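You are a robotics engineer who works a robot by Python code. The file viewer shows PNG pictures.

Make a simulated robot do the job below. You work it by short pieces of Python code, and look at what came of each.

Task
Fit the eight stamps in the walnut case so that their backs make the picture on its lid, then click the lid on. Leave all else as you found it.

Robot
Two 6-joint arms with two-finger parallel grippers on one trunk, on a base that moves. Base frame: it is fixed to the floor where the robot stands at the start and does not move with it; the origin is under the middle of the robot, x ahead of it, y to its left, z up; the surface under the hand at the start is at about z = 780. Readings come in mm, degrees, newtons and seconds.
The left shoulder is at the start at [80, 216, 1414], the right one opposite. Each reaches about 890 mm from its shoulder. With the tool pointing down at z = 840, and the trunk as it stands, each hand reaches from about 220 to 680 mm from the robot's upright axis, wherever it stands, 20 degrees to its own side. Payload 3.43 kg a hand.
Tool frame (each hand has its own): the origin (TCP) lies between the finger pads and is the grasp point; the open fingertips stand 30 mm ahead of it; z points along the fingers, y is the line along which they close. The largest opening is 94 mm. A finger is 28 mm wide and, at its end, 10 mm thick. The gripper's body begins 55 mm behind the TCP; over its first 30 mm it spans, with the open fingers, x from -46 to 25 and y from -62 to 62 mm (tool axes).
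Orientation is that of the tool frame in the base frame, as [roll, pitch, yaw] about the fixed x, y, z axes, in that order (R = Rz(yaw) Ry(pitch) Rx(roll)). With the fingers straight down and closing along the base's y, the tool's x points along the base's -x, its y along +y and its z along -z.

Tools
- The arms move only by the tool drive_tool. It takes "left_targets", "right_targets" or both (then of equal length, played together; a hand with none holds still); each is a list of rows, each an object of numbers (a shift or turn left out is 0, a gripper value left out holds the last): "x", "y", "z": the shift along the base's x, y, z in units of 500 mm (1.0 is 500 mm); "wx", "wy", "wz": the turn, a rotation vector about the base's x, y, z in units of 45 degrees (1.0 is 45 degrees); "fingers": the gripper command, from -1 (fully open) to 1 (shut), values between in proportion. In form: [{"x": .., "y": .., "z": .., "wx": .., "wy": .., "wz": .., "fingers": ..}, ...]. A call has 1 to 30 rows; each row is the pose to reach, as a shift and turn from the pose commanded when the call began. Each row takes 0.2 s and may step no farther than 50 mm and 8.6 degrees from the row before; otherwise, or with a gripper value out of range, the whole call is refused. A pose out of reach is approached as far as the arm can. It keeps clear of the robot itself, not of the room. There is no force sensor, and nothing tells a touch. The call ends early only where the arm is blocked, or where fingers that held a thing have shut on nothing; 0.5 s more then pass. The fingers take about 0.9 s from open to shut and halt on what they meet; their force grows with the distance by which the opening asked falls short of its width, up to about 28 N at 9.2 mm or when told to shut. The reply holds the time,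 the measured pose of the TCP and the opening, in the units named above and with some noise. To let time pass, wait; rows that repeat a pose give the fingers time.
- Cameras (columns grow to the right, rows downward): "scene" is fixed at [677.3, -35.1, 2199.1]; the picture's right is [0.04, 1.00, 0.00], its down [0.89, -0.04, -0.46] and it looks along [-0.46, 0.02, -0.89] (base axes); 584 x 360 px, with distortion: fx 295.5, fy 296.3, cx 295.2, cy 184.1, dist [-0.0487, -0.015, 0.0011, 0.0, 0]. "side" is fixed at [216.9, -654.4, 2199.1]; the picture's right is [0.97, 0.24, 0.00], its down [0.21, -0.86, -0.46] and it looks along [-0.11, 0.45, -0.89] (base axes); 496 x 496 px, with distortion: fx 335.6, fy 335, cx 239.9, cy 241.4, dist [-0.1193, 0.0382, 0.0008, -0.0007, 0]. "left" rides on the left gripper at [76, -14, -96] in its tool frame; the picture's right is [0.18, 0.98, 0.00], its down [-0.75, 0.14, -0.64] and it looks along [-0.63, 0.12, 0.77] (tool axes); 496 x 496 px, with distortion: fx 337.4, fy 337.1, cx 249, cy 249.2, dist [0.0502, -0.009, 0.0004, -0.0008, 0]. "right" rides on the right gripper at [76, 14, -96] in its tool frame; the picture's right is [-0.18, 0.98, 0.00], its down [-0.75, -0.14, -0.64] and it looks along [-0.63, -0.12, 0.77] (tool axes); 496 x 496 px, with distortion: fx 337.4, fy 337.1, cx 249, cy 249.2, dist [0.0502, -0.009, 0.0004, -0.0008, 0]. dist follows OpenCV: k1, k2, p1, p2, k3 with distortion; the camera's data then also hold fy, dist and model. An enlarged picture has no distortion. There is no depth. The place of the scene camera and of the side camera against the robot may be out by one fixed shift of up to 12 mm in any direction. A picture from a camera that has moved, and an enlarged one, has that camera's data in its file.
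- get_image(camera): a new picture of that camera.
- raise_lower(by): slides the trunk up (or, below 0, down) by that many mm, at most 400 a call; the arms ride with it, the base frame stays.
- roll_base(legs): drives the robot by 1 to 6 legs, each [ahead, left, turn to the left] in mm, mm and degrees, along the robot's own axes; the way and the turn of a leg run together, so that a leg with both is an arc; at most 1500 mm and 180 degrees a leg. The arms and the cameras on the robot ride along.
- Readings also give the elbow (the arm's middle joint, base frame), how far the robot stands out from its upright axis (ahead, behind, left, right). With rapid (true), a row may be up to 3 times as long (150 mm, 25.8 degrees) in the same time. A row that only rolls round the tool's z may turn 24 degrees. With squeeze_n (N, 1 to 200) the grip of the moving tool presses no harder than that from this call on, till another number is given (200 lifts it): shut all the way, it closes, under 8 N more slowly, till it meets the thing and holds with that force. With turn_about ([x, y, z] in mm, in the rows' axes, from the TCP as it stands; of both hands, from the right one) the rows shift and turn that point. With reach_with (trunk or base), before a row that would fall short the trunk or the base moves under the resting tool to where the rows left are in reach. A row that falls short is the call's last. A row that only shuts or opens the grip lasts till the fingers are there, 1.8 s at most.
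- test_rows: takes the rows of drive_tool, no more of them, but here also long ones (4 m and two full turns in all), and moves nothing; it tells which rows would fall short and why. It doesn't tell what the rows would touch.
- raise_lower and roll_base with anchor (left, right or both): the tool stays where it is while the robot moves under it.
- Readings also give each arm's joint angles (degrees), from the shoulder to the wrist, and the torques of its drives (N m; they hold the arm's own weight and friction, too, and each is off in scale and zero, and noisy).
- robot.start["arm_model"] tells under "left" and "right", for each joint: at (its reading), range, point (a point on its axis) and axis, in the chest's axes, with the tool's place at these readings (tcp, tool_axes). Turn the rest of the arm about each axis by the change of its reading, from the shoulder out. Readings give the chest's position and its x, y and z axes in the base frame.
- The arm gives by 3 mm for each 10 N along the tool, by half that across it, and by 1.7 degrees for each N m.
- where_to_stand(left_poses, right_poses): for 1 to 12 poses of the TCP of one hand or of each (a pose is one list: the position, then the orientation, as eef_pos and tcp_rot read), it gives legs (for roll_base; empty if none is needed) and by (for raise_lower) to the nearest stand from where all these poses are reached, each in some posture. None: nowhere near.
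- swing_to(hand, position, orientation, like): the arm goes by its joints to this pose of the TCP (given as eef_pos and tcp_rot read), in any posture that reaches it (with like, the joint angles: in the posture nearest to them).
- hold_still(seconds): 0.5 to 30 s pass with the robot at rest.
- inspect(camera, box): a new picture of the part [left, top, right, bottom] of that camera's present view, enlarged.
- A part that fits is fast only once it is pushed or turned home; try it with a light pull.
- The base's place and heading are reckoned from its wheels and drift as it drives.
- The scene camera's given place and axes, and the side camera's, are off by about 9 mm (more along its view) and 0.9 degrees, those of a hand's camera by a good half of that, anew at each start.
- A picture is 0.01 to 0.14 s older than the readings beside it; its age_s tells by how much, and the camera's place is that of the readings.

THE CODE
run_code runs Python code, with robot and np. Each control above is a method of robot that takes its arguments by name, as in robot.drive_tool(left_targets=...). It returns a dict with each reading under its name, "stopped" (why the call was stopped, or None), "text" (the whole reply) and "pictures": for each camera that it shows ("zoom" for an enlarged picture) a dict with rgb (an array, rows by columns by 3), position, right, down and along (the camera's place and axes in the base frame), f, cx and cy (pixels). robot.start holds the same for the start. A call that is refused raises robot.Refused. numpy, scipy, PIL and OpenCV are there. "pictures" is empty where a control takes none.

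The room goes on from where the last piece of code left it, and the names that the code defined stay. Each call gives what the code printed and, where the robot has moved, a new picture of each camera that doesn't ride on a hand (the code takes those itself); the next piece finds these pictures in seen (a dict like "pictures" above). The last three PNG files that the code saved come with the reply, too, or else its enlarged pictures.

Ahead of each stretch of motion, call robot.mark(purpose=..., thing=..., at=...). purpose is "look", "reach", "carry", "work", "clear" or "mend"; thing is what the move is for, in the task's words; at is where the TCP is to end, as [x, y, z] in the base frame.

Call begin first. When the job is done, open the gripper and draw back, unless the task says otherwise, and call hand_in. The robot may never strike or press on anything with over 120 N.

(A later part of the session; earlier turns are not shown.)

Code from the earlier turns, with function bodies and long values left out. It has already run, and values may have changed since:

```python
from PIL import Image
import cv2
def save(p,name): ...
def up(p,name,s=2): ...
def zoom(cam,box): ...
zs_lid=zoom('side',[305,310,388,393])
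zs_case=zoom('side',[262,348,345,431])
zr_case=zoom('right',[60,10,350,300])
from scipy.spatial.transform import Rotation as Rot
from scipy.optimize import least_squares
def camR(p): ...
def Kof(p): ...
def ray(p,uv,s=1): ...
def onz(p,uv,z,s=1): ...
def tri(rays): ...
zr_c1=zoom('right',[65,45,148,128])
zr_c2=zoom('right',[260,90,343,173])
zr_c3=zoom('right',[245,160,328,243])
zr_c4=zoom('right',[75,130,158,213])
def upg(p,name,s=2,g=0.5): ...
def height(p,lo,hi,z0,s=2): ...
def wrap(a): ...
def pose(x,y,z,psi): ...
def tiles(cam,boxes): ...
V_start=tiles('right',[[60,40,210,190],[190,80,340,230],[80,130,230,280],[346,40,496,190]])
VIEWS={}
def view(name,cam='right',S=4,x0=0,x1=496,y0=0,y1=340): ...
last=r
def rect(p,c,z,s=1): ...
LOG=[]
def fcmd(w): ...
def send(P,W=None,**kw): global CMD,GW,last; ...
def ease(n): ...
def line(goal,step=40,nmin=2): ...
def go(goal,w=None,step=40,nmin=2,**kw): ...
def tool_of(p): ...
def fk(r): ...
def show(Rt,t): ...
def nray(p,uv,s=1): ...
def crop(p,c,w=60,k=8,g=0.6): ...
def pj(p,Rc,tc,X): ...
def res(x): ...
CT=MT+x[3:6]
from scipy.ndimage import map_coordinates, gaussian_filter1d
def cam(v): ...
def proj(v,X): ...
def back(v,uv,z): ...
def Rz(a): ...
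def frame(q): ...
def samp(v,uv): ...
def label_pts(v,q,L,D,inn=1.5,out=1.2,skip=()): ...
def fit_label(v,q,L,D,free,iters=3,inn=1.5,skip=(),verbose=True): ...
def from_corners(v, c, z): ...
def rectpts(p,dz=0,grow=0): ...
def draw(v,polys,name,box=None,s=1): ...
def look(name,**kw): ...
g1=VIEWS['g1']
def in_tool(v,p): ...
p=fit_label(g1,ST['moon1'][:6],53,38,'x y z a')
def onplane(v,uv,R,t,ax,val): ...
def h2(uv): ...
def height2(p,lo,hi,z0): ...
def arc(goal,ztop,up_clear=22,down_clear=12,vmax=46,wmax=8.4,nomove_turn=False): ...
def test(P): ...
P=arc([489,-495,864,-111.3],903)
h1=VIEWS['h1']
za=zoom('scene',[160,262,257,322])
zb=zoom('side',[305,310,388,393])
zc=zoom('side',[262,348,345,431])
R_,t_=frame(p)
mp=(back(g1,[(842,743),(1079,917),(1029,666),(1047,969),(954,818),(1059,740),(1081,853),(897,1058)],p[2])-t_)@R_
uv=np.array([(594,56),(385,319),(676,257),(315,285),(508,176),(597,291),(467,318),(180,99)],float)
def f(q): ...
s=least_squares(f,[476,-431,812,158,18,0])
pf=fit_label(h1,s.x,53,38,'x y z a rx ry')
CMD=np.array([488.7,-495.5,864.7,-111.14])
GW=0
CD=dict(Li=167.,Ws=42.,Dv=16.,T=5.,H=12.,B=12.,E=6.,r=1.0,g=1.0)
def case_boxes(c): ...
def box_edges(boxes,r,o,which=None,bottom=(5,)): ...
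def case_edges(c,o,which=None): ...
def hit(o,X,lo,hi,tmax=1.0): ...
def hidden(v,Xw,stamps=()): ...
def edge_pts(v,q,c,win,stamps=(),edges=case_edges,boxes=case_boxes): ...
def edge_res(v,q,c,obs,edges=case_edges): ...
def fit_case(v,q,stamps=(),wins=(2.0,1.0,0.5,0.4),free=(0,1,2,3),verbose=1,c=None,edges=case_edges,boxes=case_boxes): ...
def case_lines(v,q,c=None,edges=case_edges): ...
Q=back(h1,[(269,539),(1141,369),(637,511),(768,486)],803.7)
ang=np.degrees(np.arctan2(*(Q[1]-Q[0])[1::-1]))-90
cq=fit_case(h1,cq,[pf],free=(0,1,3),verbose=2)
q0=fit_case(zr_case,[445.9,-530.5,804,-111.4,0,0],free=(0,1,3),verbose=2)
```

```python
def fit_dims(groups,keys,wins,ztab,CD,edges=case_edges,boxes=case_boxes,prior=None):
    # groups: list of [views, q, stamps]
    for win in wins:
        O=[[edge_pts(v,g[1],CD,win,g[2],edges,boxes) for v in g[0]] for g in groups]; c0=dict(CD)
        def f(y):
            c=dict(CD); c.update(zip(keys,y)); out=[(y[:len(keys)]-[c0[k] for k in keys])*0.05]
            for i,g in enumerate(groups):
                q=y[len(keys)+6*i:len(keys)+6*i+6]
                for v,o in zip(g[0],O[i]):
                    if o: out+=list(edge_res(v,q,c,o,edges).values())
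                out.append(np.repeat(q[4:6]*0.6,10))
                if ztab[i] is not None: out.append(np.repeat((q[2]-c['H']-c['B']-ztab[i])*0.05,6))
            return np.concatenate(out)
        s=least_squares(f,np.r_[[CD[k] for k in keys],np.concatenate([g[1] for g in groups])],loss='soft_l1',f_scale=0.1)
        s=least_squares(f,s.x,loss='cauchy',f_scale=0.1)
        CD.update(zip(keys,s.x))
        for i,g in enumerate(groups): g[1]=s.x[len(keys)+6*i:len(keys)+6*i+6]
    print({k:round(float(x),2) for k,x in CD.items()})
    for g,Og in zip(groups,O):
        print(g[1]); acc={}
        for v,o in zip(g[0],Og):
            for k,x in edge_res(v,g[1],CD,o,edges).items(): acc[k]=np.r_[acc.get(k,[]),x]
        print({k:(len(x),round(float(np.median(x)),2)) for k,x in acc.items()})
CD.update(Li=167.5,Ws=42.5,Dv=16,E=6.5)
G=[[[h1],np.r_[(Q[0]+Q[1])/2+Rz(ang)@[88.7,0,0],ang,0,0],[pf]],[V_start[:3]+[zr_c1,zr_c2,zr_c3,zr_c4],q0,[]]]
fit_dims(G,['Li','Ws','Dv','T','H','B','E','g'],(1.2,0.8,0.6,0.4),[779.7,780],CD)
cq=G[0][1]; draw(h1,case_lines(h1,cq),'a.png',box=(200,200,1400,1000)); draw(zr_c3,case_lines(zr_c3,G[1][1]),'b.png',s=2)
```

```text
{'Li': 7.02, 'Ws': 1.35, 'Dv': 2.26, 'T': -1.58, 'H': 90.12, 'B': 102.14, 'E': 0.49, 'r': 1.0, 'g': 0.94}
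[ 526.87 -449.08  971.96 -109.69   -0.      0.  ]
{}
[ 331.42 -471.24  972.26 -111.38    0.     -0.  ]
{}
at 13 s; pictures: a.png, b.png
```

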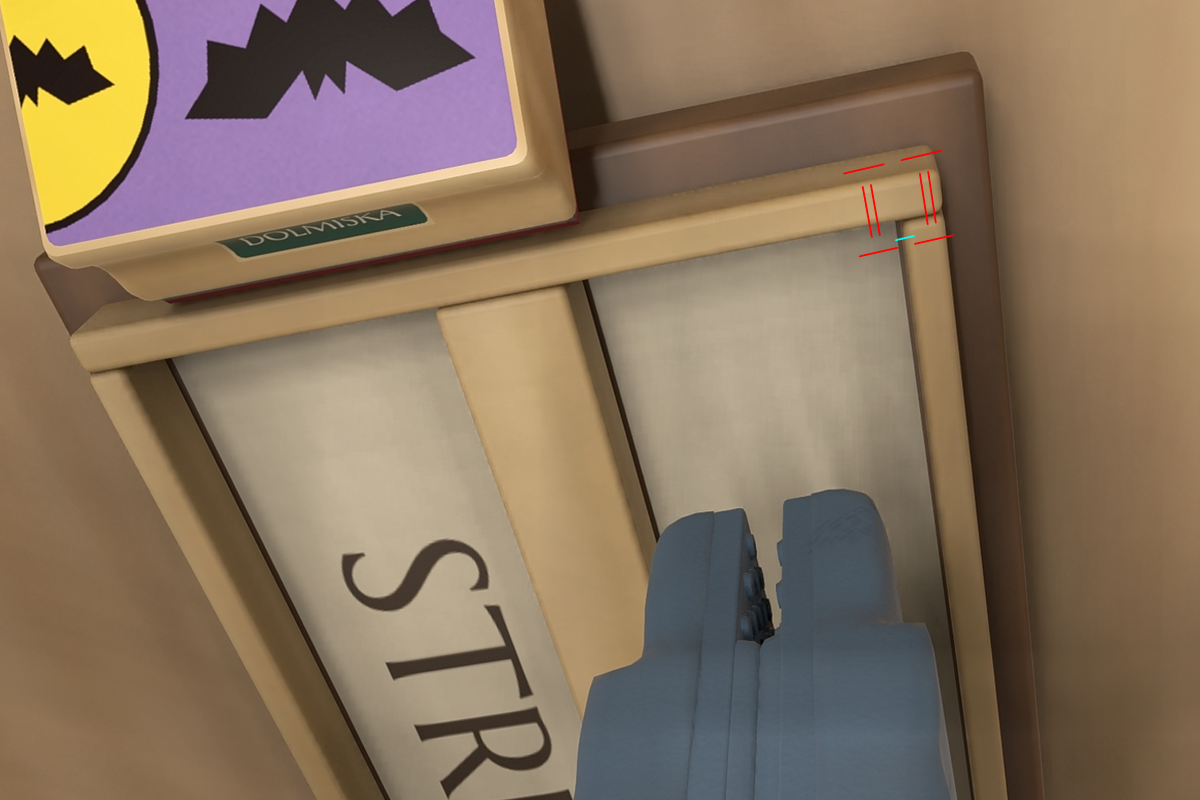

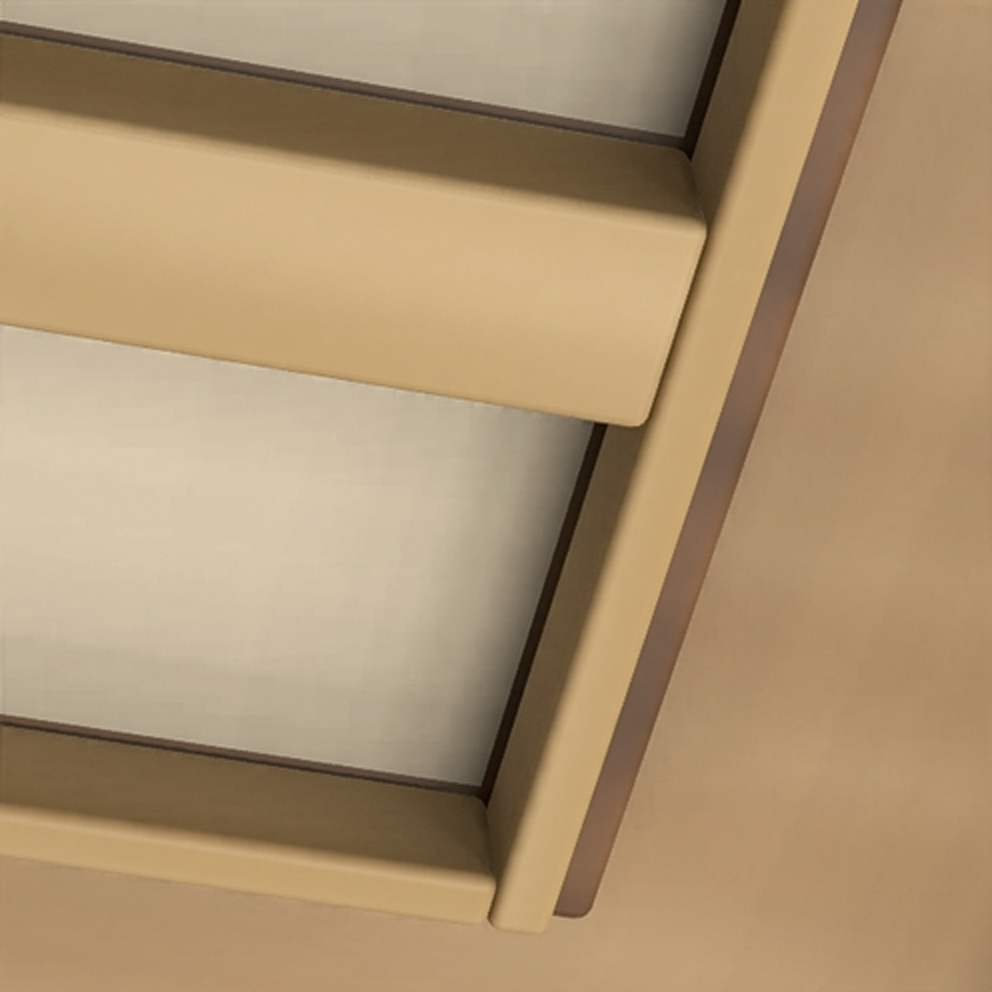

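```python
def edge_res(v,q,c,obs,edges=case_edges):
    R,t=frame(q); Rc,tc=cam(v); o=(tc-t)@R; E=edges(c,o,set(obs)); out={}
    for key,uv in obs.items():
        A,B_,n=E[key]; d=np.c_[(uv[:,0]-v['cx'])/v['f'],(uv[:,1]-v['cy'])/v['f'],np.ones(len(uv))]@Rc.T@R
        d/=np.linalg.norm(d,axis=1)[:,None]; w=np.cross(A-o,B_-A); w/=np.linalg.norm(w); w*=np.sign(w@n); out[key]=d@w*200
    return out
def edge_pts(v,q,c,win,stamps=(),edges=case_edges,boxes=case_boxes):
    R,t=frame(q); Rc,tc=cam(v); o=(tc-t)@R; obs={}
    for key,(A,B_,n) in edges(c,o).items():
        N=max(3,int(np.linalg.norm(B_-A)/2)); X=A+(B_-A)*np.linspace(0,1,N)[:,None]; tv=(B_-A)/np.linalg.norm(B_-A)
        m=hidden(v,X@R.T+t,stamps)
        for bi,(lo,hi) in enumerate(boxes(c)):
            if bi==key[0]: continue
            for k in (-.3,.3): m|=hit(o,X+n*k,lo,hi,0.999)
        X=X[~m]
        if len(X)<3: continue
        ss=np.arange(-win-.3,win+.3,0.05)
        G_=X[:,None,:]+ss[None,:,None]*n
        uvs=[proj(v,(G_+tv*k).reshape(-1,3)@R.T+t).reshape(len(X),len(ss),2) for k in (-.7,-.35,0,.35,.7)]
        pr=np.mean([samp(v,u) for u in uvs],0)*[1,2,2]; gg=gaussian_filter1d(pr,2.5,axis=1,order=1)
        g=(-gg[...,0]).clip(0) if key[0]=='f' else np.linalg.norm(gg,axis=2)
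        g[:,:5]=0; g[:,-5:]=0; k=g.argmax(1); ok=(g.max(1)>0.7)&(k>5)&(k<len(ss)-6)
        if ok.sum()>=3: obs[key]=uvs[2][np.arange(len(X)),k][ok]
    return obs
CD=dict(Li=167.5,Ws=42.5,Dv=16.,T=5.,H=12.,B=12.,E=6.5,r=1.0,g=1.0)
Q=back(h1,[(269,539),(1141,369)],802.7)
G=[[[h1],np.r_[(Q[0]+Q[1])/2+Rz(ang)@[88.7,0,0],ang,0,0],[pf]],[V_start[:3]+[zr_c1,zr_c2,zr_c3,zr_c4],q0,[]]]
fit_dims(G,['Li','Ws','Dv','T','H','B','E','g'],(1.2,0.8,0.6,0.4),[779.7,780],CD)
cq=G[0][1]; draw(h1,case_lines(h1,cq),'a.png',box=(200,200,1400,1000))
```

```text
{'Li': 167.95, 'Ws': 41.62, 'Dv': 17.03, 'T': 5.14, 'H': 12.0, 'B': 12.1, 'E': 6.66, 'r': 1.0, 'g': 0.61}
[ 440.82 -532.65  804.66 -111.79    0.03   -0.07]
{(0, 0, 1, 1): (40, -0.07), (0, 1, -1, 1): (3, -0.05), (0, 1, 1, 1): (3, -0.11), (2, 1, 1, 1): (32, -0.05), (3, 1, -1, 1): (56, -0.0), (4, 1, -1, 1): (26, -0.0), (5, 0, -1, -1): (24, -0.18), (5, 1, -1, 1): (4, 0.08), (5, 1, 1, 1): (53, 0.12), ('f', -1, 'y', 1): (50, 0.03), ('f', 1, 'y', 0): (16, -0.01), ('f', 1, 'y', 1): (21, 0.01)}
[ 446.18 -530.69  803.61 -111.47   -0.02   -0.01]
{(1, 0, 1, 1): (127, 0.03), (3, 1, 1, 1): (128, -0.0), (4, 1, 1, 1): (184, 0.0), (5, 0, 1, 1): (140, 0.0), (5, 1, -1, -1): (127, 0.01), ('f', -1, 'y', 0): (201, 0.0), ('f', -1, 'x', 1): (31, -0.03), ('f', 1, 'x', 1): (42, 0.0), (0, 0, -1, 1): (104, 0.03), (2, 1, 1, 1): (58, -0.12), (5, 0, -1, 1): (116, 0.0), ('f', -1, 'x', -1): (38, -0.03), ('f', 1, 'y', 1): (101, 0.0), ('f', 1, 'x', -1): (32, -0.02), (1, 1, 1, 1): (6, -0.08), (0, 1, 1, 1): (3, -0.12)}
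at 13 s; pictures: a.png
```

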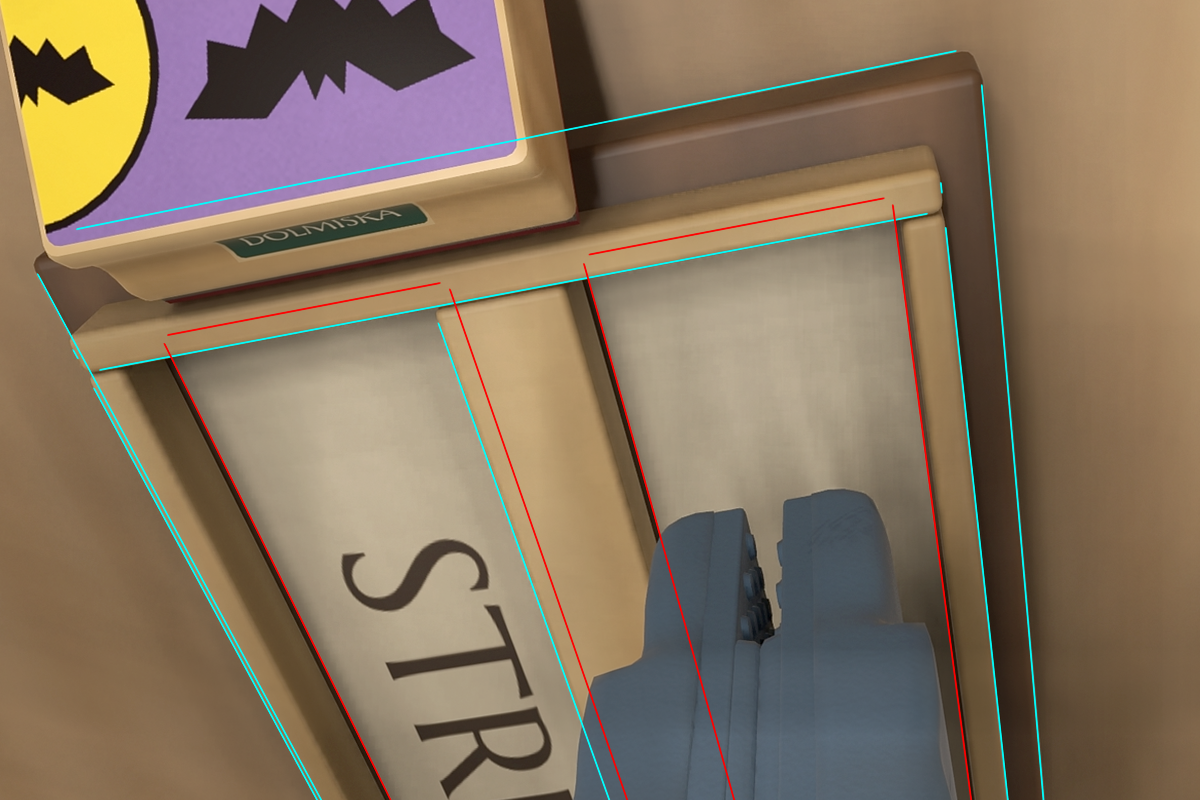

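```python
RD=np.diag([-1.,1,-1])
def Rpsi(psi): return Rz(psi)@RD
CMDR=h1['Rt'].copy()
def sendR(Ps,Rs,W=None,psi=None,**kw):
    global CMD,CMDR,GW,last
    rows=[]
    for i,(q,R) in enumerate(zip(Ps,Rs)):
        d=np.array(q[:3],float)-CMD[:3]; w=Rot.from_matrix(R@CMDR.T).as_rotvec(degrees=True)
        row=dict(x=d[0]/500,y=d[1]/500,z=d[2]/500,wx=w[0]/45,wy=w[1]/45,wz=w[2]/45)
        if W is not None and W[i] is not None: row['fingers']=fcmd(W[i])
        rows.append({k:float(x) for k,x in row.items()})
    if kw.pop('check',False):
        t=robot.test_rows(right_targets=rows)['text']
        if not t.startswith('every row is in reach'): raise RuntimeError(t)
    r=robot.drive_tool(right_targets=rows,**kw); last=r
    CMDR=Rs[-1].copy(); y=CMDR[:,1]; ps=np.degrees(np.arctan2(y[1],y[0]))-90
    CMD=np.r_[Ps[-1][:3],CMD[3]+wrap(ps-CMD[3])]
    LOG.append((CMD.copy(),r))
    print(len(rows),'rows; t',r['time'],'stopped:',r['stopped'],'cmd',CMD,'read',r['right_eef_pos'],'grip',r['right_grip_width'],'chest z',r['chest position'][2],'tq',r['right_joint torques'])
    return r
def send(P,W=None,**kw): return sendR(P,[Rpsi(q[3]) for q in P],W,**kw)
def slerp(Ra,Rb,k): return Rot.from_rotvec(Rot.from_matrix(Rb@Ra.T).as_rotvec()*k).as_matrix()@Ra
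def look(name,**kw):
    v=view(name,**kw); Rt,t=tool_of(v); R2,t2=fk(last)
    R3=Rot.from_euler('xyz',last['right_tcp_rot'],degrees=True).as_matrix()
    v['Rt']=Rot.from_matrix([Rt,R2,R3]).mean().as_matrix(); v['t']=CMD[:3].copy(); v['cmd']=CMD.copy(); v['cmdR']=CMDR.copy(); v['read']=last
    print(name,'pic-cmd',t-CMD[:3],'fk-cmd',t2-CMD[:3],'read-cmd',np.array(last['right_eef_pos'])-CMD[:3],'rot err',Rot.from_matrix(v['Rt']@CMDR.T).as_rotvec(degrees=True))
    return v
Rs_,ts_=frame(pf); n_=Rs_[:,2]
Rg=np.array([np.cross(-Rs_[:,0],-n_),-Rs_[:,0],-n_]).T
print(Rot.from_matrix(Rg@CMDR.T).as_rotvec(degrees=True))
tip0=CMD[:3]+CMDR[:,2]*30; tip1=ts_+20*n_
ks=ease(8); Rs=[slerp(CMDR,Rg,k) for k in ks]
Ps=[tip0+(tip1-tip0)*k+np.array([0,0,14*np.sin(np.pi*k)])-R[:,2]*30 for k,R in zip(ks,Rs)]
print(np.array(Ps))
robot.mark(purpose='mend',thing='dropped stamp with the bat and the left half of the moon',at=[float(k) for k in ts_+20*n_])
r=sendR(Ps,Rs,[72]*8,check=True,squeeze_n=200)
v=look('m1'); p=fit_label(v,pf[:6],53,38,'x y z a',inn=2.5,iters=4); p=fit_label(v,p[:6],53,38,'x y z a rx ry'); in_tool(v,p); pm=p
draw(v,[(rectpts(p),(0,255,0))],'a.png',s=0.6)
```

```text
[-31.72  12.67  -0.59]
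[[ 488.43 -491.1   866.21]
 [ 487.61 -477.9   870.3 ]
 [ 486.52 -460.32  873.74]
 [ 485.41 -442.8   873.63]
 [ 484.27 -425.37  869.49]
 [ 483.09 -408.04  861.83]
 [ 482.18 -395.13  854.59]
 [ 481.87 -390.84  852.04]]
8 rows; t 14.8 stopped: None cmd [ 481.87 -390.84  852.04 -111.84] read [481.5, -389.5, 850.7] grip 72.1 chest z 1353.7 tq [-0.02, 9.69, 1.02, 9.39, -0.95, -0.06, -0.22]
m1 pic-cmd [ 1.17  2.   -0.64] fk-cmd [ 0.26  0.35 -0.65] read-cmd [-0.37  1.34 -1.34] rot err [0.08 0.01 0.18]
label [ 471.2  -418.54  811.28  157.85   34.18   -0.23   53.     38.  ] inl ['39/42', '42/42', '61/61', '61/61']
label [ 471.35 -418.17  811.49  158.18   33.8     0.05   53.     38.  ] inl ['38/42', '42/42', '61/61', '61/61']
  in tool: pos [-1.5   0.49 49.98] grip depth -19.98 x-axis [  0.29 -57.3    0.17] z-axis [ -0.31  -0.17 -57.3 ]
at 15 s; pictures: scene, side, a.png
```

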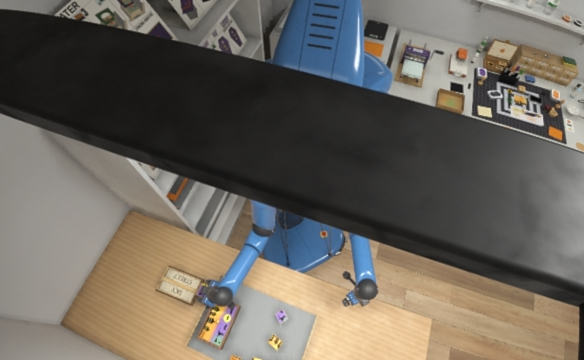

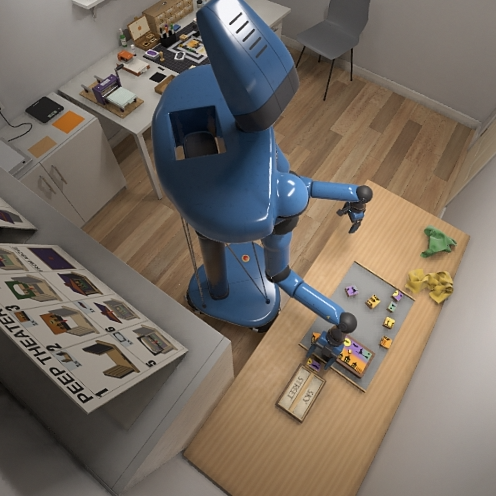

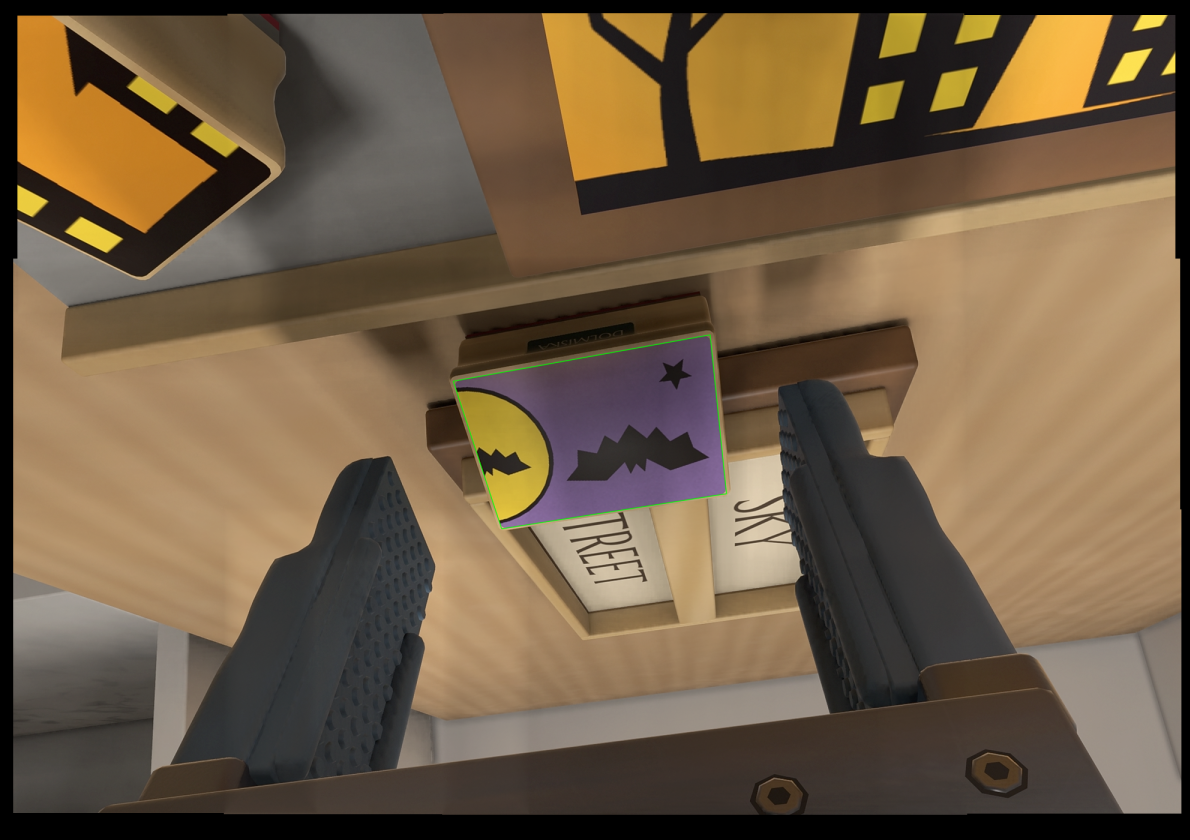

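```python
goal=pm[:3]-CMDR[:,2]*20.5
Ps=[CMD[:3]+(goal-CMD[:3])*k for k in ease(4)]
r=sendR(Ps+[Ps[-1]],[CMDR]*5,[None]*4+[0],squeeze_n=22)
v=look('m2'); p=fit_label(v,pm[:6],53,38,'x y z a',inn=2.5,iters=4); p=fit_label(v,p[:6],53,38,'x y z a rx ry'); HELD=in_tool(v,p)
draw(v,[(rectpts(p),(0,255,0))],'a.png',box=(400,400,1600,1200),s=0.8)
```

```text
5 rows; t 17.2 stopped: None cmd [ 475.7  -407.5   828.45 -111.84] read [474.7, -408.2, 828.0] grip 53.8 chest z 1353.7 tq [-0.43, 9.28, 0.82, 9.13, -0.95, 0.13, -0.19]
m2 pic-cmd [ 0.16 -0.1  -0.08] fk-cmd [-1.64 -1.27 -0.33] read-cmd [-1.   -0.7  -0.45] rot err [ 0.21 -0.06  0.17]
label [ 471.32 -417.39  810.28  158.56   33.8     0.05   53.     38.  ] inl ['39/42', '2/42', '61/61', '61/61']
label [ 472.   -416.66  810.7   158.13   33.13   -0.22   53.     38.  ] inl ['40/42', '37/42', '61/61', '61/61']
  in tool: pos [ 1.73  0.02 20.25] grip depth 9.75 x-axis [  0.25 -57.3   -0.12] z-axis [ -0.84   0.12 -57.29]
at 17 s; pictures: scene, side, a.png
```

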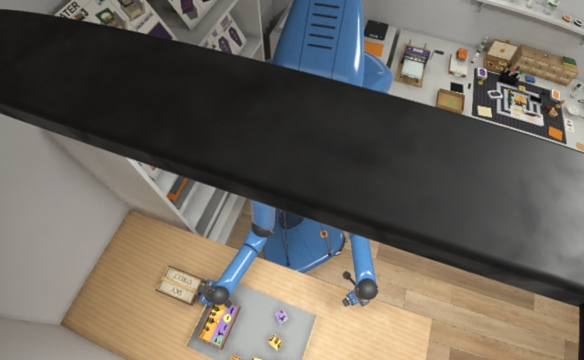

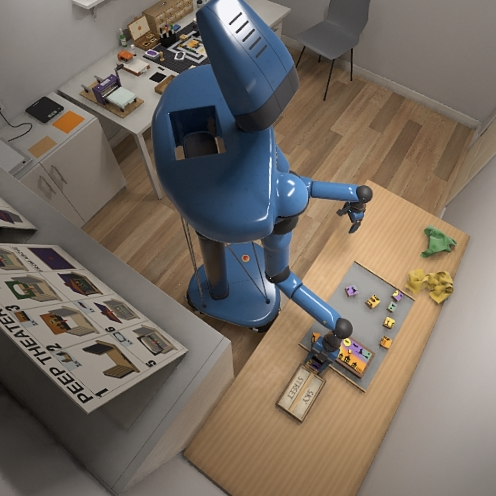

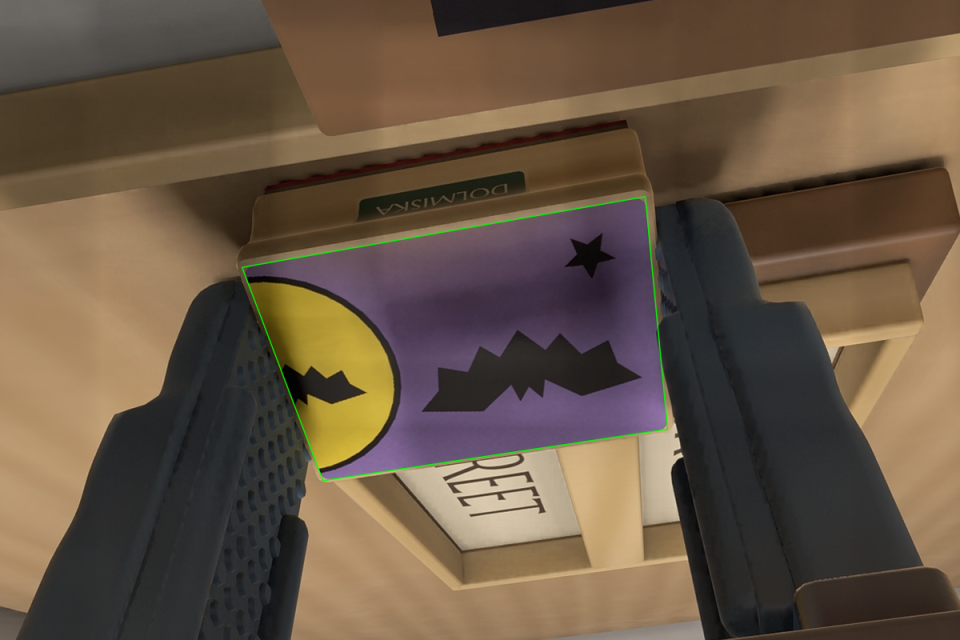

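```python
def tool_for(cq,xy,dz,held):
    """tool pose that puts the held stamp's top centre at xy in the case, dz above the wall tops"""
    Rc_=Rz(cq[3]); X=cq[:3]+Rc_@np.array([xy[0],xy[1],dz]); Rt=Rc_@held[0].T
    return X-Rt@held[1],Rt,X
YR=CD['Dv']/2+CD['Ws']/2
tg,Rt_,X1=tool_for(cq,(-55,YR),24+6,HELD); X0=p[:3].copy()
vv=np.array([np.cos(np.radians(68.2)),np.sin(np.radians(68.2)),0])
Xs=[X0+vv*1.5+[0,0,4],X0+vv*3+[0,0,14],X0+vv*2+[0,0,28]]; Rs=[CMDR]*3
A=Xs[-1]; ks=ease(14)
for i,k in enumerate(ks):
    X=A+(X1-A)*k; X[2]=np.interp(i,[0,1,2,10,11,12,13],[848,853,855,855,854,852,848]); Xs.append(X); Rs.append(slerp(CMDR,Rt_,k))
for dz in (8,3,0): Xs.append(X1+[0,0,dz]); Rs.append(Rt_)
Ps=[X-R@HELD[1] for X,R in zip(Xs,Rs)]
robot.mark(purpose='carry',thing='stamp with the bat and the left half of the moon',at=[float(tg[0]),float(tg[1]),837.])
r=sendR(Ps,Rs,check=True)
def held_pose(v,held,L):
    R=v['Rt']@held[0]; t=v['t']+v['Rt']@held[1]; a=np.degrees(np.arctan2(R[1,0],R[0,0])); w=Rot.from_matrix(Rz(-a)@R).as_rotvec(degrees=True)
    return np.r_[t,a,w[0],w[1],L,38]
def rel(cq,p,h=24):
    Rc_,tc_=frame(cq); R,t=frame(p); top=(t-tc_)@Rc_; bot=(t-h*R[:,2]-tc_)@Rc_
    print('  in case: top',top,'bottom',bot,'ends %.2f %.2f'%(bot[0]-p[6]/2-1,bot[0]+p[6]/2+1),'off-row %.2f'%(bot[1]-np.sign(bot[1])*YR),'turn %.2f'%wrap(p[3]-cq[3]),'tilt',p[4:6]); return bot
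v=look('m3'); p=held_pose(v,HELD,53); p=fit_label(v,p[:6],53,38,'x y z a rx ry'); HELD=in_tool(v,p)
cq=fit_case(v,cq,[p],wins=(3,2,1,.5,.4),verbose=2); rel(cq,p)
draw(v,[(rectpts(p),(0,255,0))]+case_lines(v,cq),'a.png',s=0.7)
```

```text
20 rows; t 21.5 stopped: None cmd [ 489.77 -493.04  854.93  -21.54] read [491.0, -494.4, 855.9] grip 53.8 chest z 1353.7 tq [-0.15, 15.57, 0.8, 8.88, -0.19, -0.04, -0.17]
m3 pic-cmd [ 1.13 -0.96  0.88] fk-cmd [ 1.1  -2.06  1.59] read-cmd [ 1.23 -1.36  0.97] rot err [ 0.25 -0.04  0.07]
label [ 488.43 -492.34  834.66 -111.71   -0.05    0.26   53.     38.  ] inl ['39/42', '20/29', '61/61', '61/61']
  in tool: pos [ 1.79  0.03 20.25] grip depth 9.75 x-axis [  0.24 -57.3   -0.11] z-axis [ -0.83   0.11 -57.29]
case [ 440.95 -531.34  802.96 -111.79    0.03   -0.07] inl 261/305 edges 11
{(0, 0, -1, 1): (31, -0.01), (1, 0, 1, 1): (8, 0.07), (1, 1, 1, 1): (3, -0.07), (2, 0, 1, 1): (3, 0.15), (2, 1, 1, 1): (28, -0.04), (4, 1, 1, 1): (73, 0.01), (5, 0, -1, 1): (32, 0.05), ('f', -1, 'y', 0): (71, 0.06), ('f', -1, 'x', -1): (12, -0.18), ('f', 1, 'y', 1): (31, -0.03), ('f', 1, 'x', 1): (13, 0.02)}
  in case: top [-53.8   29.62  31.75] bottom [-53.94  29.58   7.75] ends -81.44 -26.44 off-row 0.26 turn 0.08 tilt [-0.05  0.26]
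at 21 s; pictures: scene, side, a.png
```

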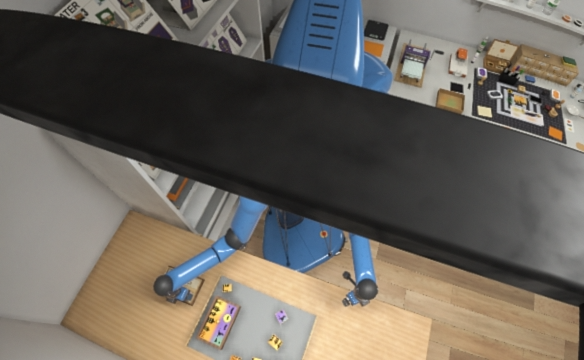

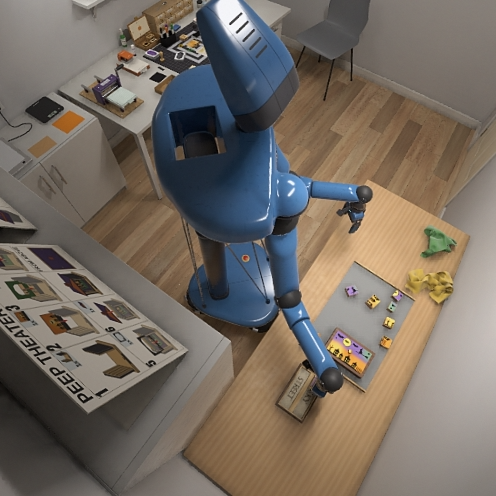

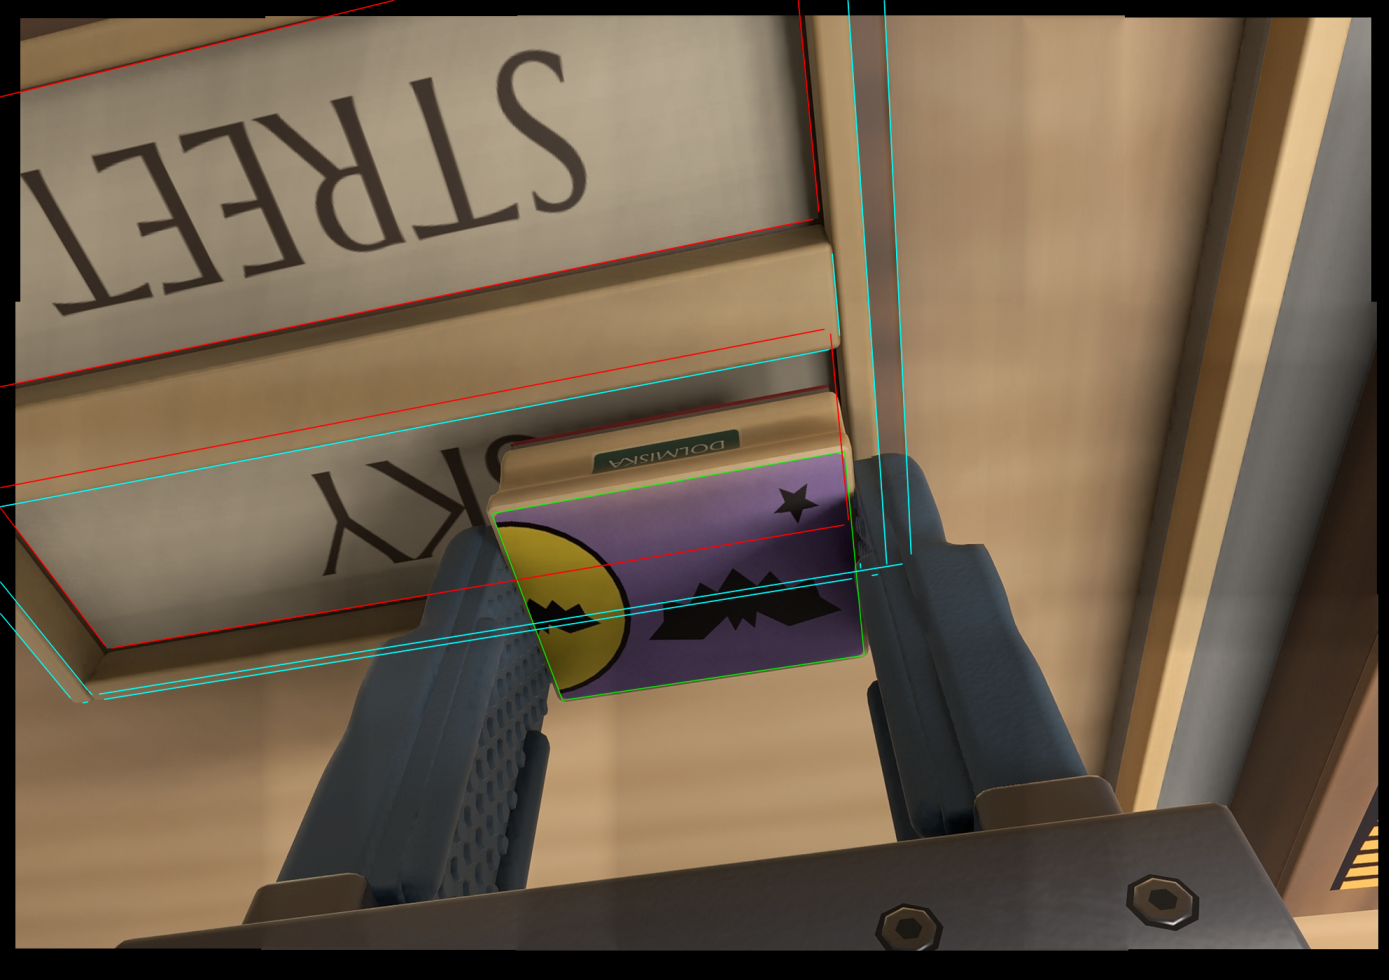

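```python
m1=VIEWS['m1']; m3=VIEWS['m3']; p_m3=p.copy()
cq1=fit_case(m1,np.r_[440.8,-534,805.3,-111.8,0,0],[pm],wins=(1.5,1,.5,.4),verbose=2)
G=[[[h1],G[0][1],[pf]],G[1],[[m1],cq1,[pm]],[[m3],cq,[p_m3]]]
fit_dims(G,['Li','Ws','Dv','T','H','B','E','g'],(0.6,0.4),[779.7,780,None,None],CD)
def inc(v,q,p):
    R,t=frame(q); return (cam(v)[1]-t)@R,(p[:3]-cam(v)[1])@R
c1,s1=inc(h1,G[0][1],pf); c2,s2=inc(m1,G[2][1],pm)
print(c1+s1,c2+s2,c1-c2); k=((s2-s1)@(c1-c2))/((c1-c2)@(c1-c2)); print('scale',k,k*(c1-c2)+s1-s2)
YR=CD['Dv']/2+CD['Ws']/2; rel(G[3][1],p_m3)
draw(m1,case_lines(m1,G[2][1]),'a.png',box=(650,480,1600,1120),s=1.2)
```

```text
case [ 440.55 -535.36  805.71 -111.85    0.      0.  ] inl 379/416 edges 14
{(0, 0, 1, 1): (6, 0.05), (0, 1, -1, 1): (3, -0.1), (1, 0, 1, 1): (48, 0.11), (3, 0, 1, 1): (3, 0.06), (3, 1, -1, 1): (81, -0.04), (4, 0, 1, 1): (3, 0.08), (4, 1, -1, 1): (68, 0.03), (4, 1, 1, 1): (68, -0.13), (5, 0, -1, -1): (25, 0.05), (5, 1, -1, 1): (13, 0.04), (5, 1, 1, 1): (9, 0.01), ('f', -1, 'y', 1): (55, 0.0), ('f', -1, 'x', 1): (19, -0.01), ('f', 1, 'x', 1): (15, -0.0)}
{'Li': 167.93, 'Ws': 41.64, 'Dv': 16.91, 'T': 5.04, 'H': 12.06, 'B': 12.3, 'E': 6.71, 'r': 1.0, 'g': 0.65}
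[ 440.97 -532.55  805.06 -111.79    0.04   -0.07]
{(0, 0, 1, 1): (40, -0.05), (0, 1, -1, 1): (3, -0.03), (0, 1, 1, 1): (3, -0.07), (2, 1, 1, 1): (32, -0.01), (3, 1, -1, 1): (56, -0.03), (4, 1, -1, 1): (26, -0.0), (5, 0, -1, -1): (24, -0.23), (5, 1, -1, 1): (4, 0.05), (5, 1, 1, 1): (54, 0.1), ('f', -1, 'y', 1): (50, 0.04), ('f', 1, 'y', 0): (16, 0.01), ('f', 1, 'y', 1): (21, -0.0)}
[ 446.08 -530.64  803.89 -111.47    0.02   -0.  ]
{(1, 0, 1, 1): (127, 0.04), (3, 1, 1, 1): (128, -0.0), (4, 1, 1, 1): (184, 0.03), (5, 0, 1, 1): (140, -0.03), (5, 1, -1, -1): (126, 0.01), ('f', -1, 'y', 0): (201, 0.0), ('f', -1, 'x', 1): (31, -0.04), ('f', 1, 'x', 1): (42, -0.03), (0, 0, -1, 1): (104, 0.04), (2, 1, 1, 1): (58, -0.12), (5, 0, -1, 1): (116, -0.0), ('f', -1, 'x', -1): (38, -0.03), ('f', 1, 'y', 1): (101, 0.02), ('f', 1, 'x', -1): (32, -0.03), (1, 1, 1, 1): (6, -0.04), (0, 1, 1, 1): (3, -0.11)}
[ 440.48 -535.4   805.85 -111.85    0.03   -0.01]
{(0, 0, 1, 1): (6, -0.12), (0, 1, -1, 1): (3, -0.07), (1, 0, 1, 1): (48, 0.04), (3, 0, 1, 1): (3, -0.01), (3, 1, -1, 1): (82, -0.03), (4, 0, 1, 1): (3, 0.01), (4, 1, -1, 1): (69, 0.01), (4, 1, 1, 1): (69, -0.05), (5, 0, -1, -1): (25, 0.0), (5, 1, -1, 1): (13, 0.05), (5, 1, 1, 1): (9, 0.08), ('f', -1, 'y', 1): (55, 0.02), ('f', -1, 'x', 1): (19, -0.04), ('f', 1, 'x', 1): (15, -0.05)}
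[ 440.92 -531.28  803.24 -111.77    0.     -0.05]
{(0, 0, -1, 1): (31, 0.01), (1, 0, 1, 1): (7, 0.05), (1, 1, 1, 1): (3, -0.07), (2, 0, 1, 1): (3, 0.06), (2, 1, 1, 1): (28, -0.03), (4, 1, 1, 1): (74, -0.01), (5, 0, -1, 1): (32, 0.01), ('f', -1, 'y', 0): (71, 0.01), ('f', -1, 'y', 1): (20, -0.01), ('f', -1, 'x', -1): (12, -0.16), ('f', 1, 'y', 1): (31, -0.01), ('f', 1, 'x', 1): (13, -0.01)}
[-118.67  -14.8     5.76] [-120.3   -14.97    5.68] [142.59  45.39  79.09]
scale 0.9913853440315341 [ 0.4  -0.22 -0.6 ]
  in case: top [-53.76  29.68  31.46] bottom [-53.89  29.66   7.46] ends -81.39 -26.39 off-row 0.38 turn 0.06 tilt [-0.05  0.26]
at 21 s; pictures: a.png
```

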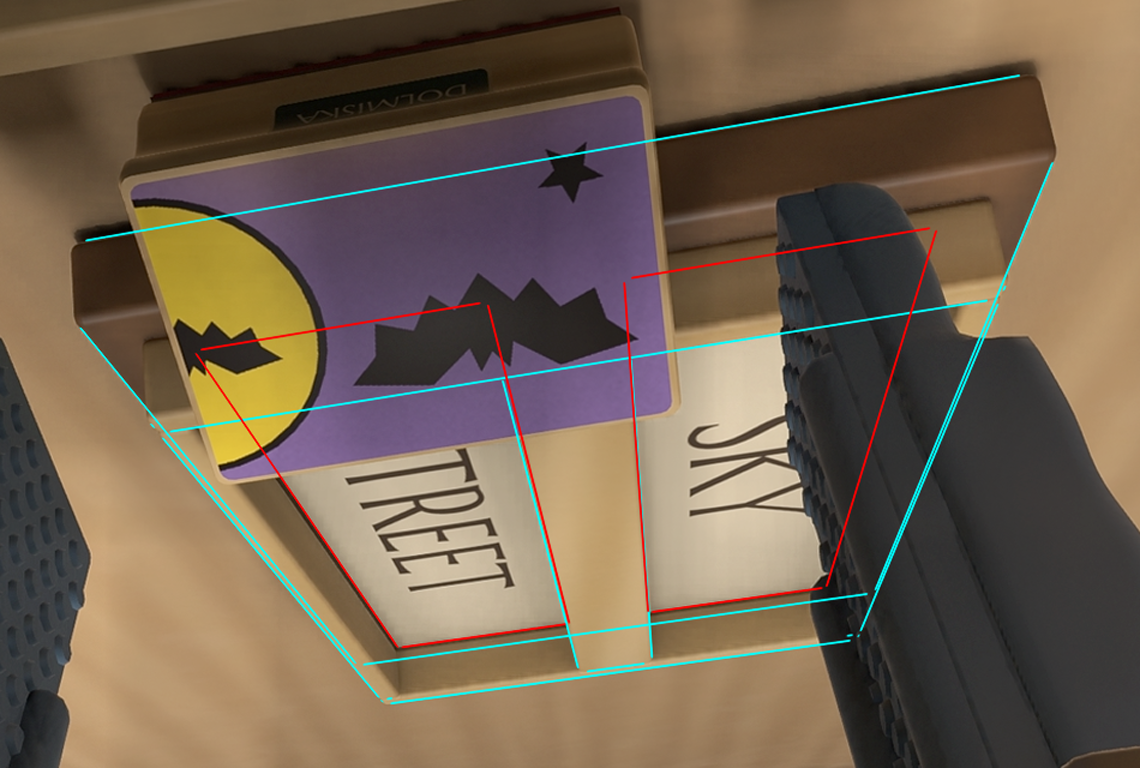

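```python
k=0.992
for key in ('Li','Ws','Dv','T','H','B','E','g'): CD[key]*=k
YR=CD['Dv']/2+CD['Ws']/2; print(CD,YR)
tc=cam(m3)[1]; cq=G[3][1].copy(); cq[:3]=tc+k*(cq[:3]-tc); cq[4:]=0
cq=fit_case(m3,cq,[p_m3],wins=(.5,.4)); bot=rel(cq,p_m3)
def nudge(cq,bot,tx,ty,tz,dpsi=0,n=3,lead=2,**kw):
    """shift so that the held thing's bottom centre goes to (tx,ty,tz) in the case frame; the sideways part leads"""
    d=Rz(cq[3])@(np.array([tx,ty,tz])-bot); ks=ease(n) if n>1 else [1.]
    Ps=[CMD[:3]+np.r_[d[:2]*min(1,(i+1)/lead),d[2]*k] for i,k in enumerate(ks)]
    Rs=[Rz(dpsi*min(1,(i+1)/lead))@CMDR for i in range(len(ks))]
    return sendR(Ps,Rs,**kw)
PLACED={}
def placed_poses(cq):
    return [np.r_[cq[:3]+Rz(cq[3])@s[:3],cq[3]+s[3],0,0,s[4],38] for s in PLACED.values()]
def check(name,L,pic=True,wins=(2,1,.5,.4)):
    global HELD,cq,p,bot,v
    v=look(name); p=held_pose(v,HELD,L); p=fit_label(v,p[:6],L,38,'x y z a rx ry',inn=1.0); HELD=in_tool(v,p)
    cq=fit_case(v,cq,[p]+placed_poses(cq),wins=wins); bot=rel(cq,p)
    if pic: draw(v,[(rectpts(p),(0,255,0))],'a.png',box=(300,20,1700,1250),s=0.65)
nudge(cq,bot,-54.2,YR,1.8,lead=1); check('m4',53)
```

```text
{'Li': np.float64(166.588308860797), 'Ws': np.float64(41.30432060089232), 'Dv': np.float64(16.77495651195376), 'T': np.float64(4.997428880591281), 'H': np.float64(11.967755075363463), 'B': np.float64(12.19810465269335), 'E': np.float64(6.656155022586109), 'r': 1.0, 'g': np.float64(0.6473173889798214)} 29.03963855642304
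case [ 440.7  -530.62  804.56 -111.77    0.      0.  ] inl 276/322 edges 12
  in case: top [-53.25  30.13  30.09] bottom [-53.35  30.11   6.09] ends -80.85 -25.85 off-row 1.07 turn 0.05 tilt [-0.05  0.26]
3 rows; t 22.2 stopped: None cmd [ 489.09 -491.86  850.63  -21.54] read [489.7, -493.6, 852.0] grip 53.8 chest z 1353.7 tq [-0.13, 15.1, 0.85, 9.28, -0.16, -0.09, -0.2]
m4 pic-cmd [ 0.72 -0.26  0.14] fk-cmd [ 0.06 -1.41  0.65] read-cmd [ 0.61 -1.74  1.37] rot err [ 0.25 -0.05  0.04]
label [ 487.75 -491.17  830.34 -111.72   -0.03    0.28   53.     38.  ] inl ['39/42', '21/30', '61/61', '61/61']
  in tool: pos [ 1.77  0.02 20.27] grip depth 9.73 x-axis [  0.23 -57.3   -0.09] z-axis [ -0.82   0.09 -57.29]
case [ 441.42 -531.43  805.64 -111.78    0.      0.  ] inl 253/290 edges 12
  in case: top [-54.57  28.09  24.7 ] bottom [-54.69  28.08   0.7 ] ends -82.19 -27.19 off-row -0.96 turn 0.05 tilt [-0.03  0.28]
at 22 s; pictures: scene, side, a.png
```

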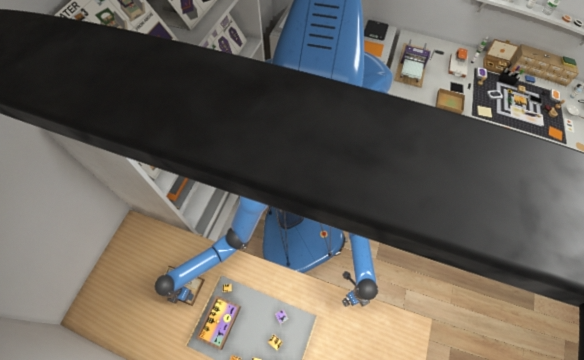

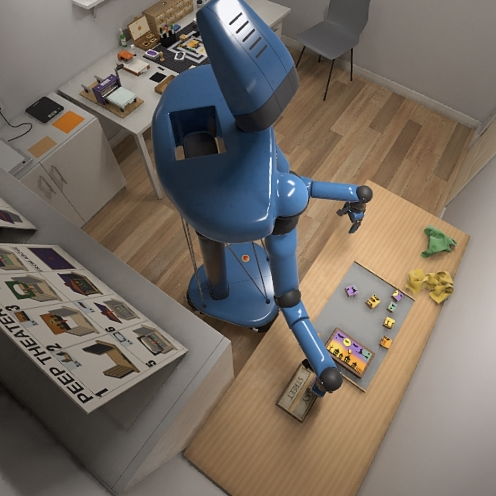

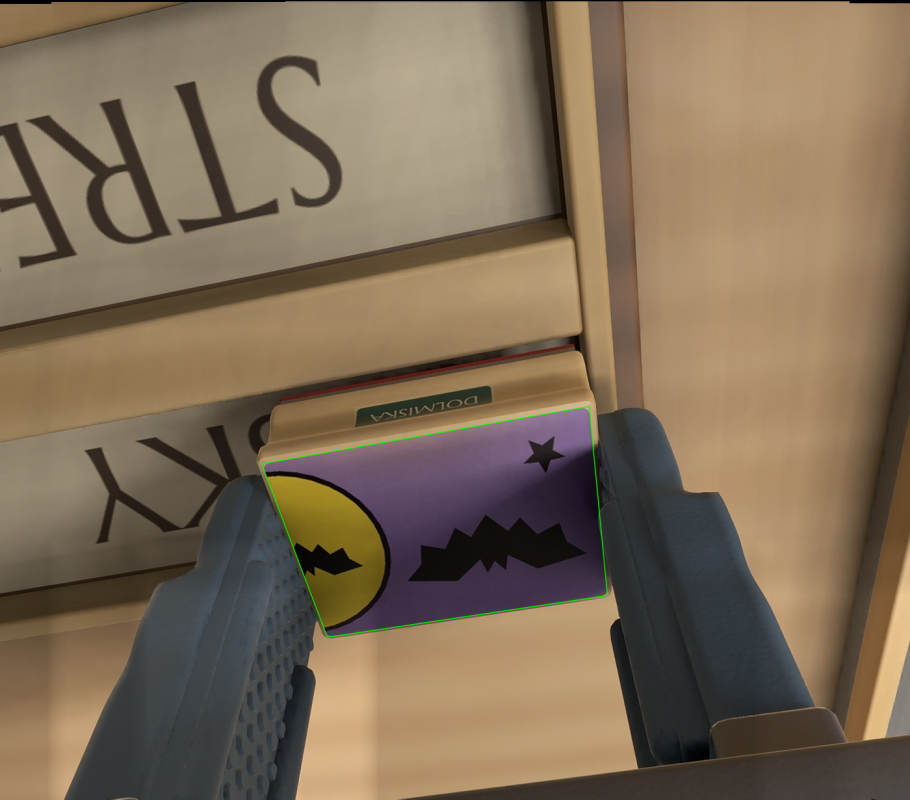

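```python
nudge(cq,bot,bot[0],YR-0.05,bot[2],n=1,lead=1); check('m5',53,pic=False)
```

```text
1 rows; t 22.7 stopped: None cmd [ 489.93 -492.2   850.63  -21.54] read [489.1, -493.4, 852.6] grip 53.8 chest z 1353.7 tq [-0.32, 15.9, 0.88, 8.9, -0.22, -0.21, -0.19]
m5 pic-cmd [0.76 0.51 1.02] fk-cmd [ 0.17 -1.    0.98] read-cmd [-0.83 -1.2   1.97] rot err [ 0.27 -0.05  0.03]
label [ 488.59 -491.5   830.35 -111.71   -0.03    0.31   53.     38.  ] inl ['39/42', '21/29', '61/61', '61/61']
  in tool: pos [ 1.78  0.02 20.26] grip depth 9.74 x-axis [  0.21 -57.3   -0.08] z-axis [ -0.82   0.07 -57.29]
case [ 441.13 -531.65  804.93 -111.77    0.      0.  ] inl 265/293 edges 11
  in case: top [-54.89  29.19  25.43] bottom [-55.02  29.18   1.43] ends -82.52 -27.52 off-row 0.14 turn 0.06 tilt [-0.03  0.31]
at 23 s; pictures: scene, side, 223_zoom.png, 224_zoom.png, 225_zoom.png
```

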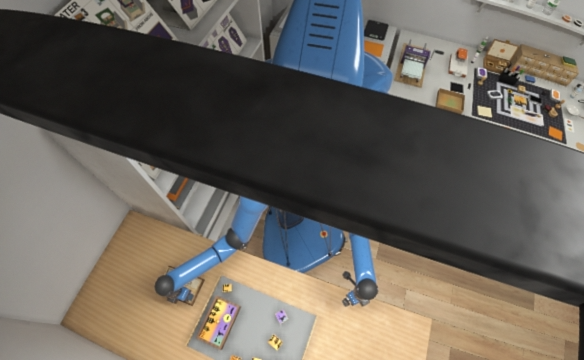

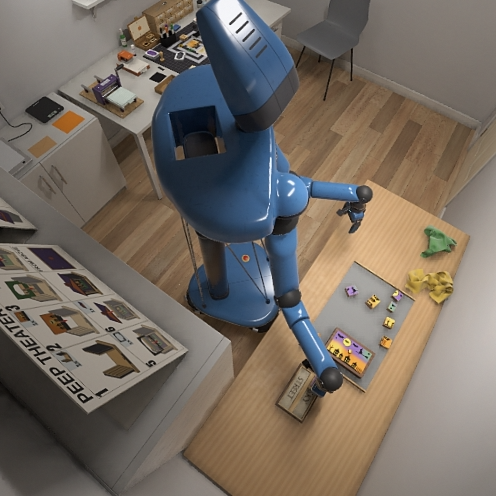

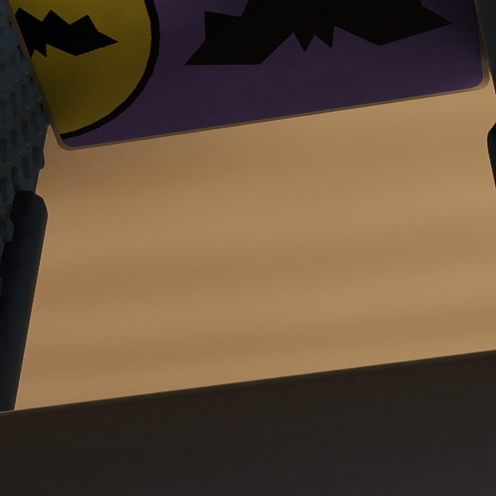

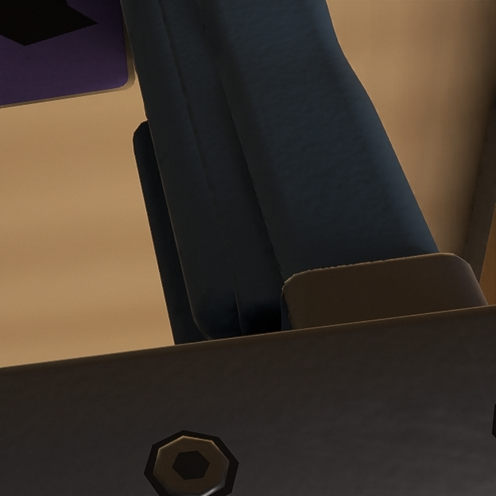

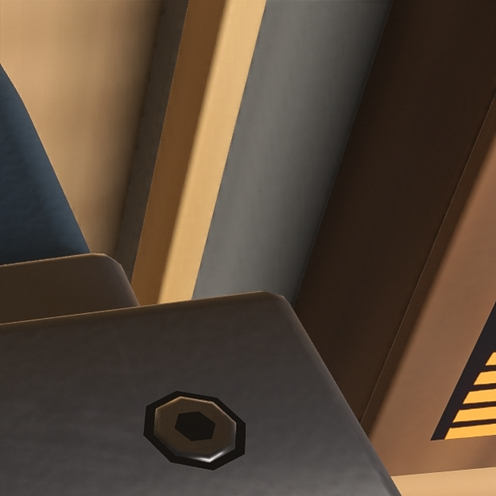

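```python
nudge(cq,bot,bot[0]+0.2,bot[1],-3,n=2,lead=1); check('m6',53)
```

```text
2 rows; t 23.4 stopped: None cmd [ 489.86 -492.38  846.2   -21.54] read [489.9, -494.0, 846.6] grip 53.8 chest z 1353.7 tq [0.12, 15.66, 0.87, 9.46, -0.1, -0.05, -0.21]
m6 pic-cmd [-0.42 -1.6   0.27] fk-cmd [-0.96 -1.99  0.41] read-cmd [ 0.04 -1.62  0.4 ] rot err [ 0.26  0.02 -0.02]
label [ 488.48 -491.68  825.94 -111.75   -0.09    0.29   53.     38.  ] inl ['39/42', '21/29', '61/61', '61/61']
  in tool: pos [ 1.8   0.02 20.25] grip depth 9.75 x-axis [  0.19 -57.3   -0.07] z-axis [ -0.82   0.06 -57.29]
case [ 441.58 -530.89  805.63 -111.84    0.      0.  ] inl 250/290 edges 12
  in case: top [-53.85  28.95  20.31] bottom [-53.97  28.91  -3.69] ends -81.47 -26.47 off-row -0.13 turn 0.09 tilt [-0.09  0.29]
at 23 s; pictures: scene, side, a.png
```

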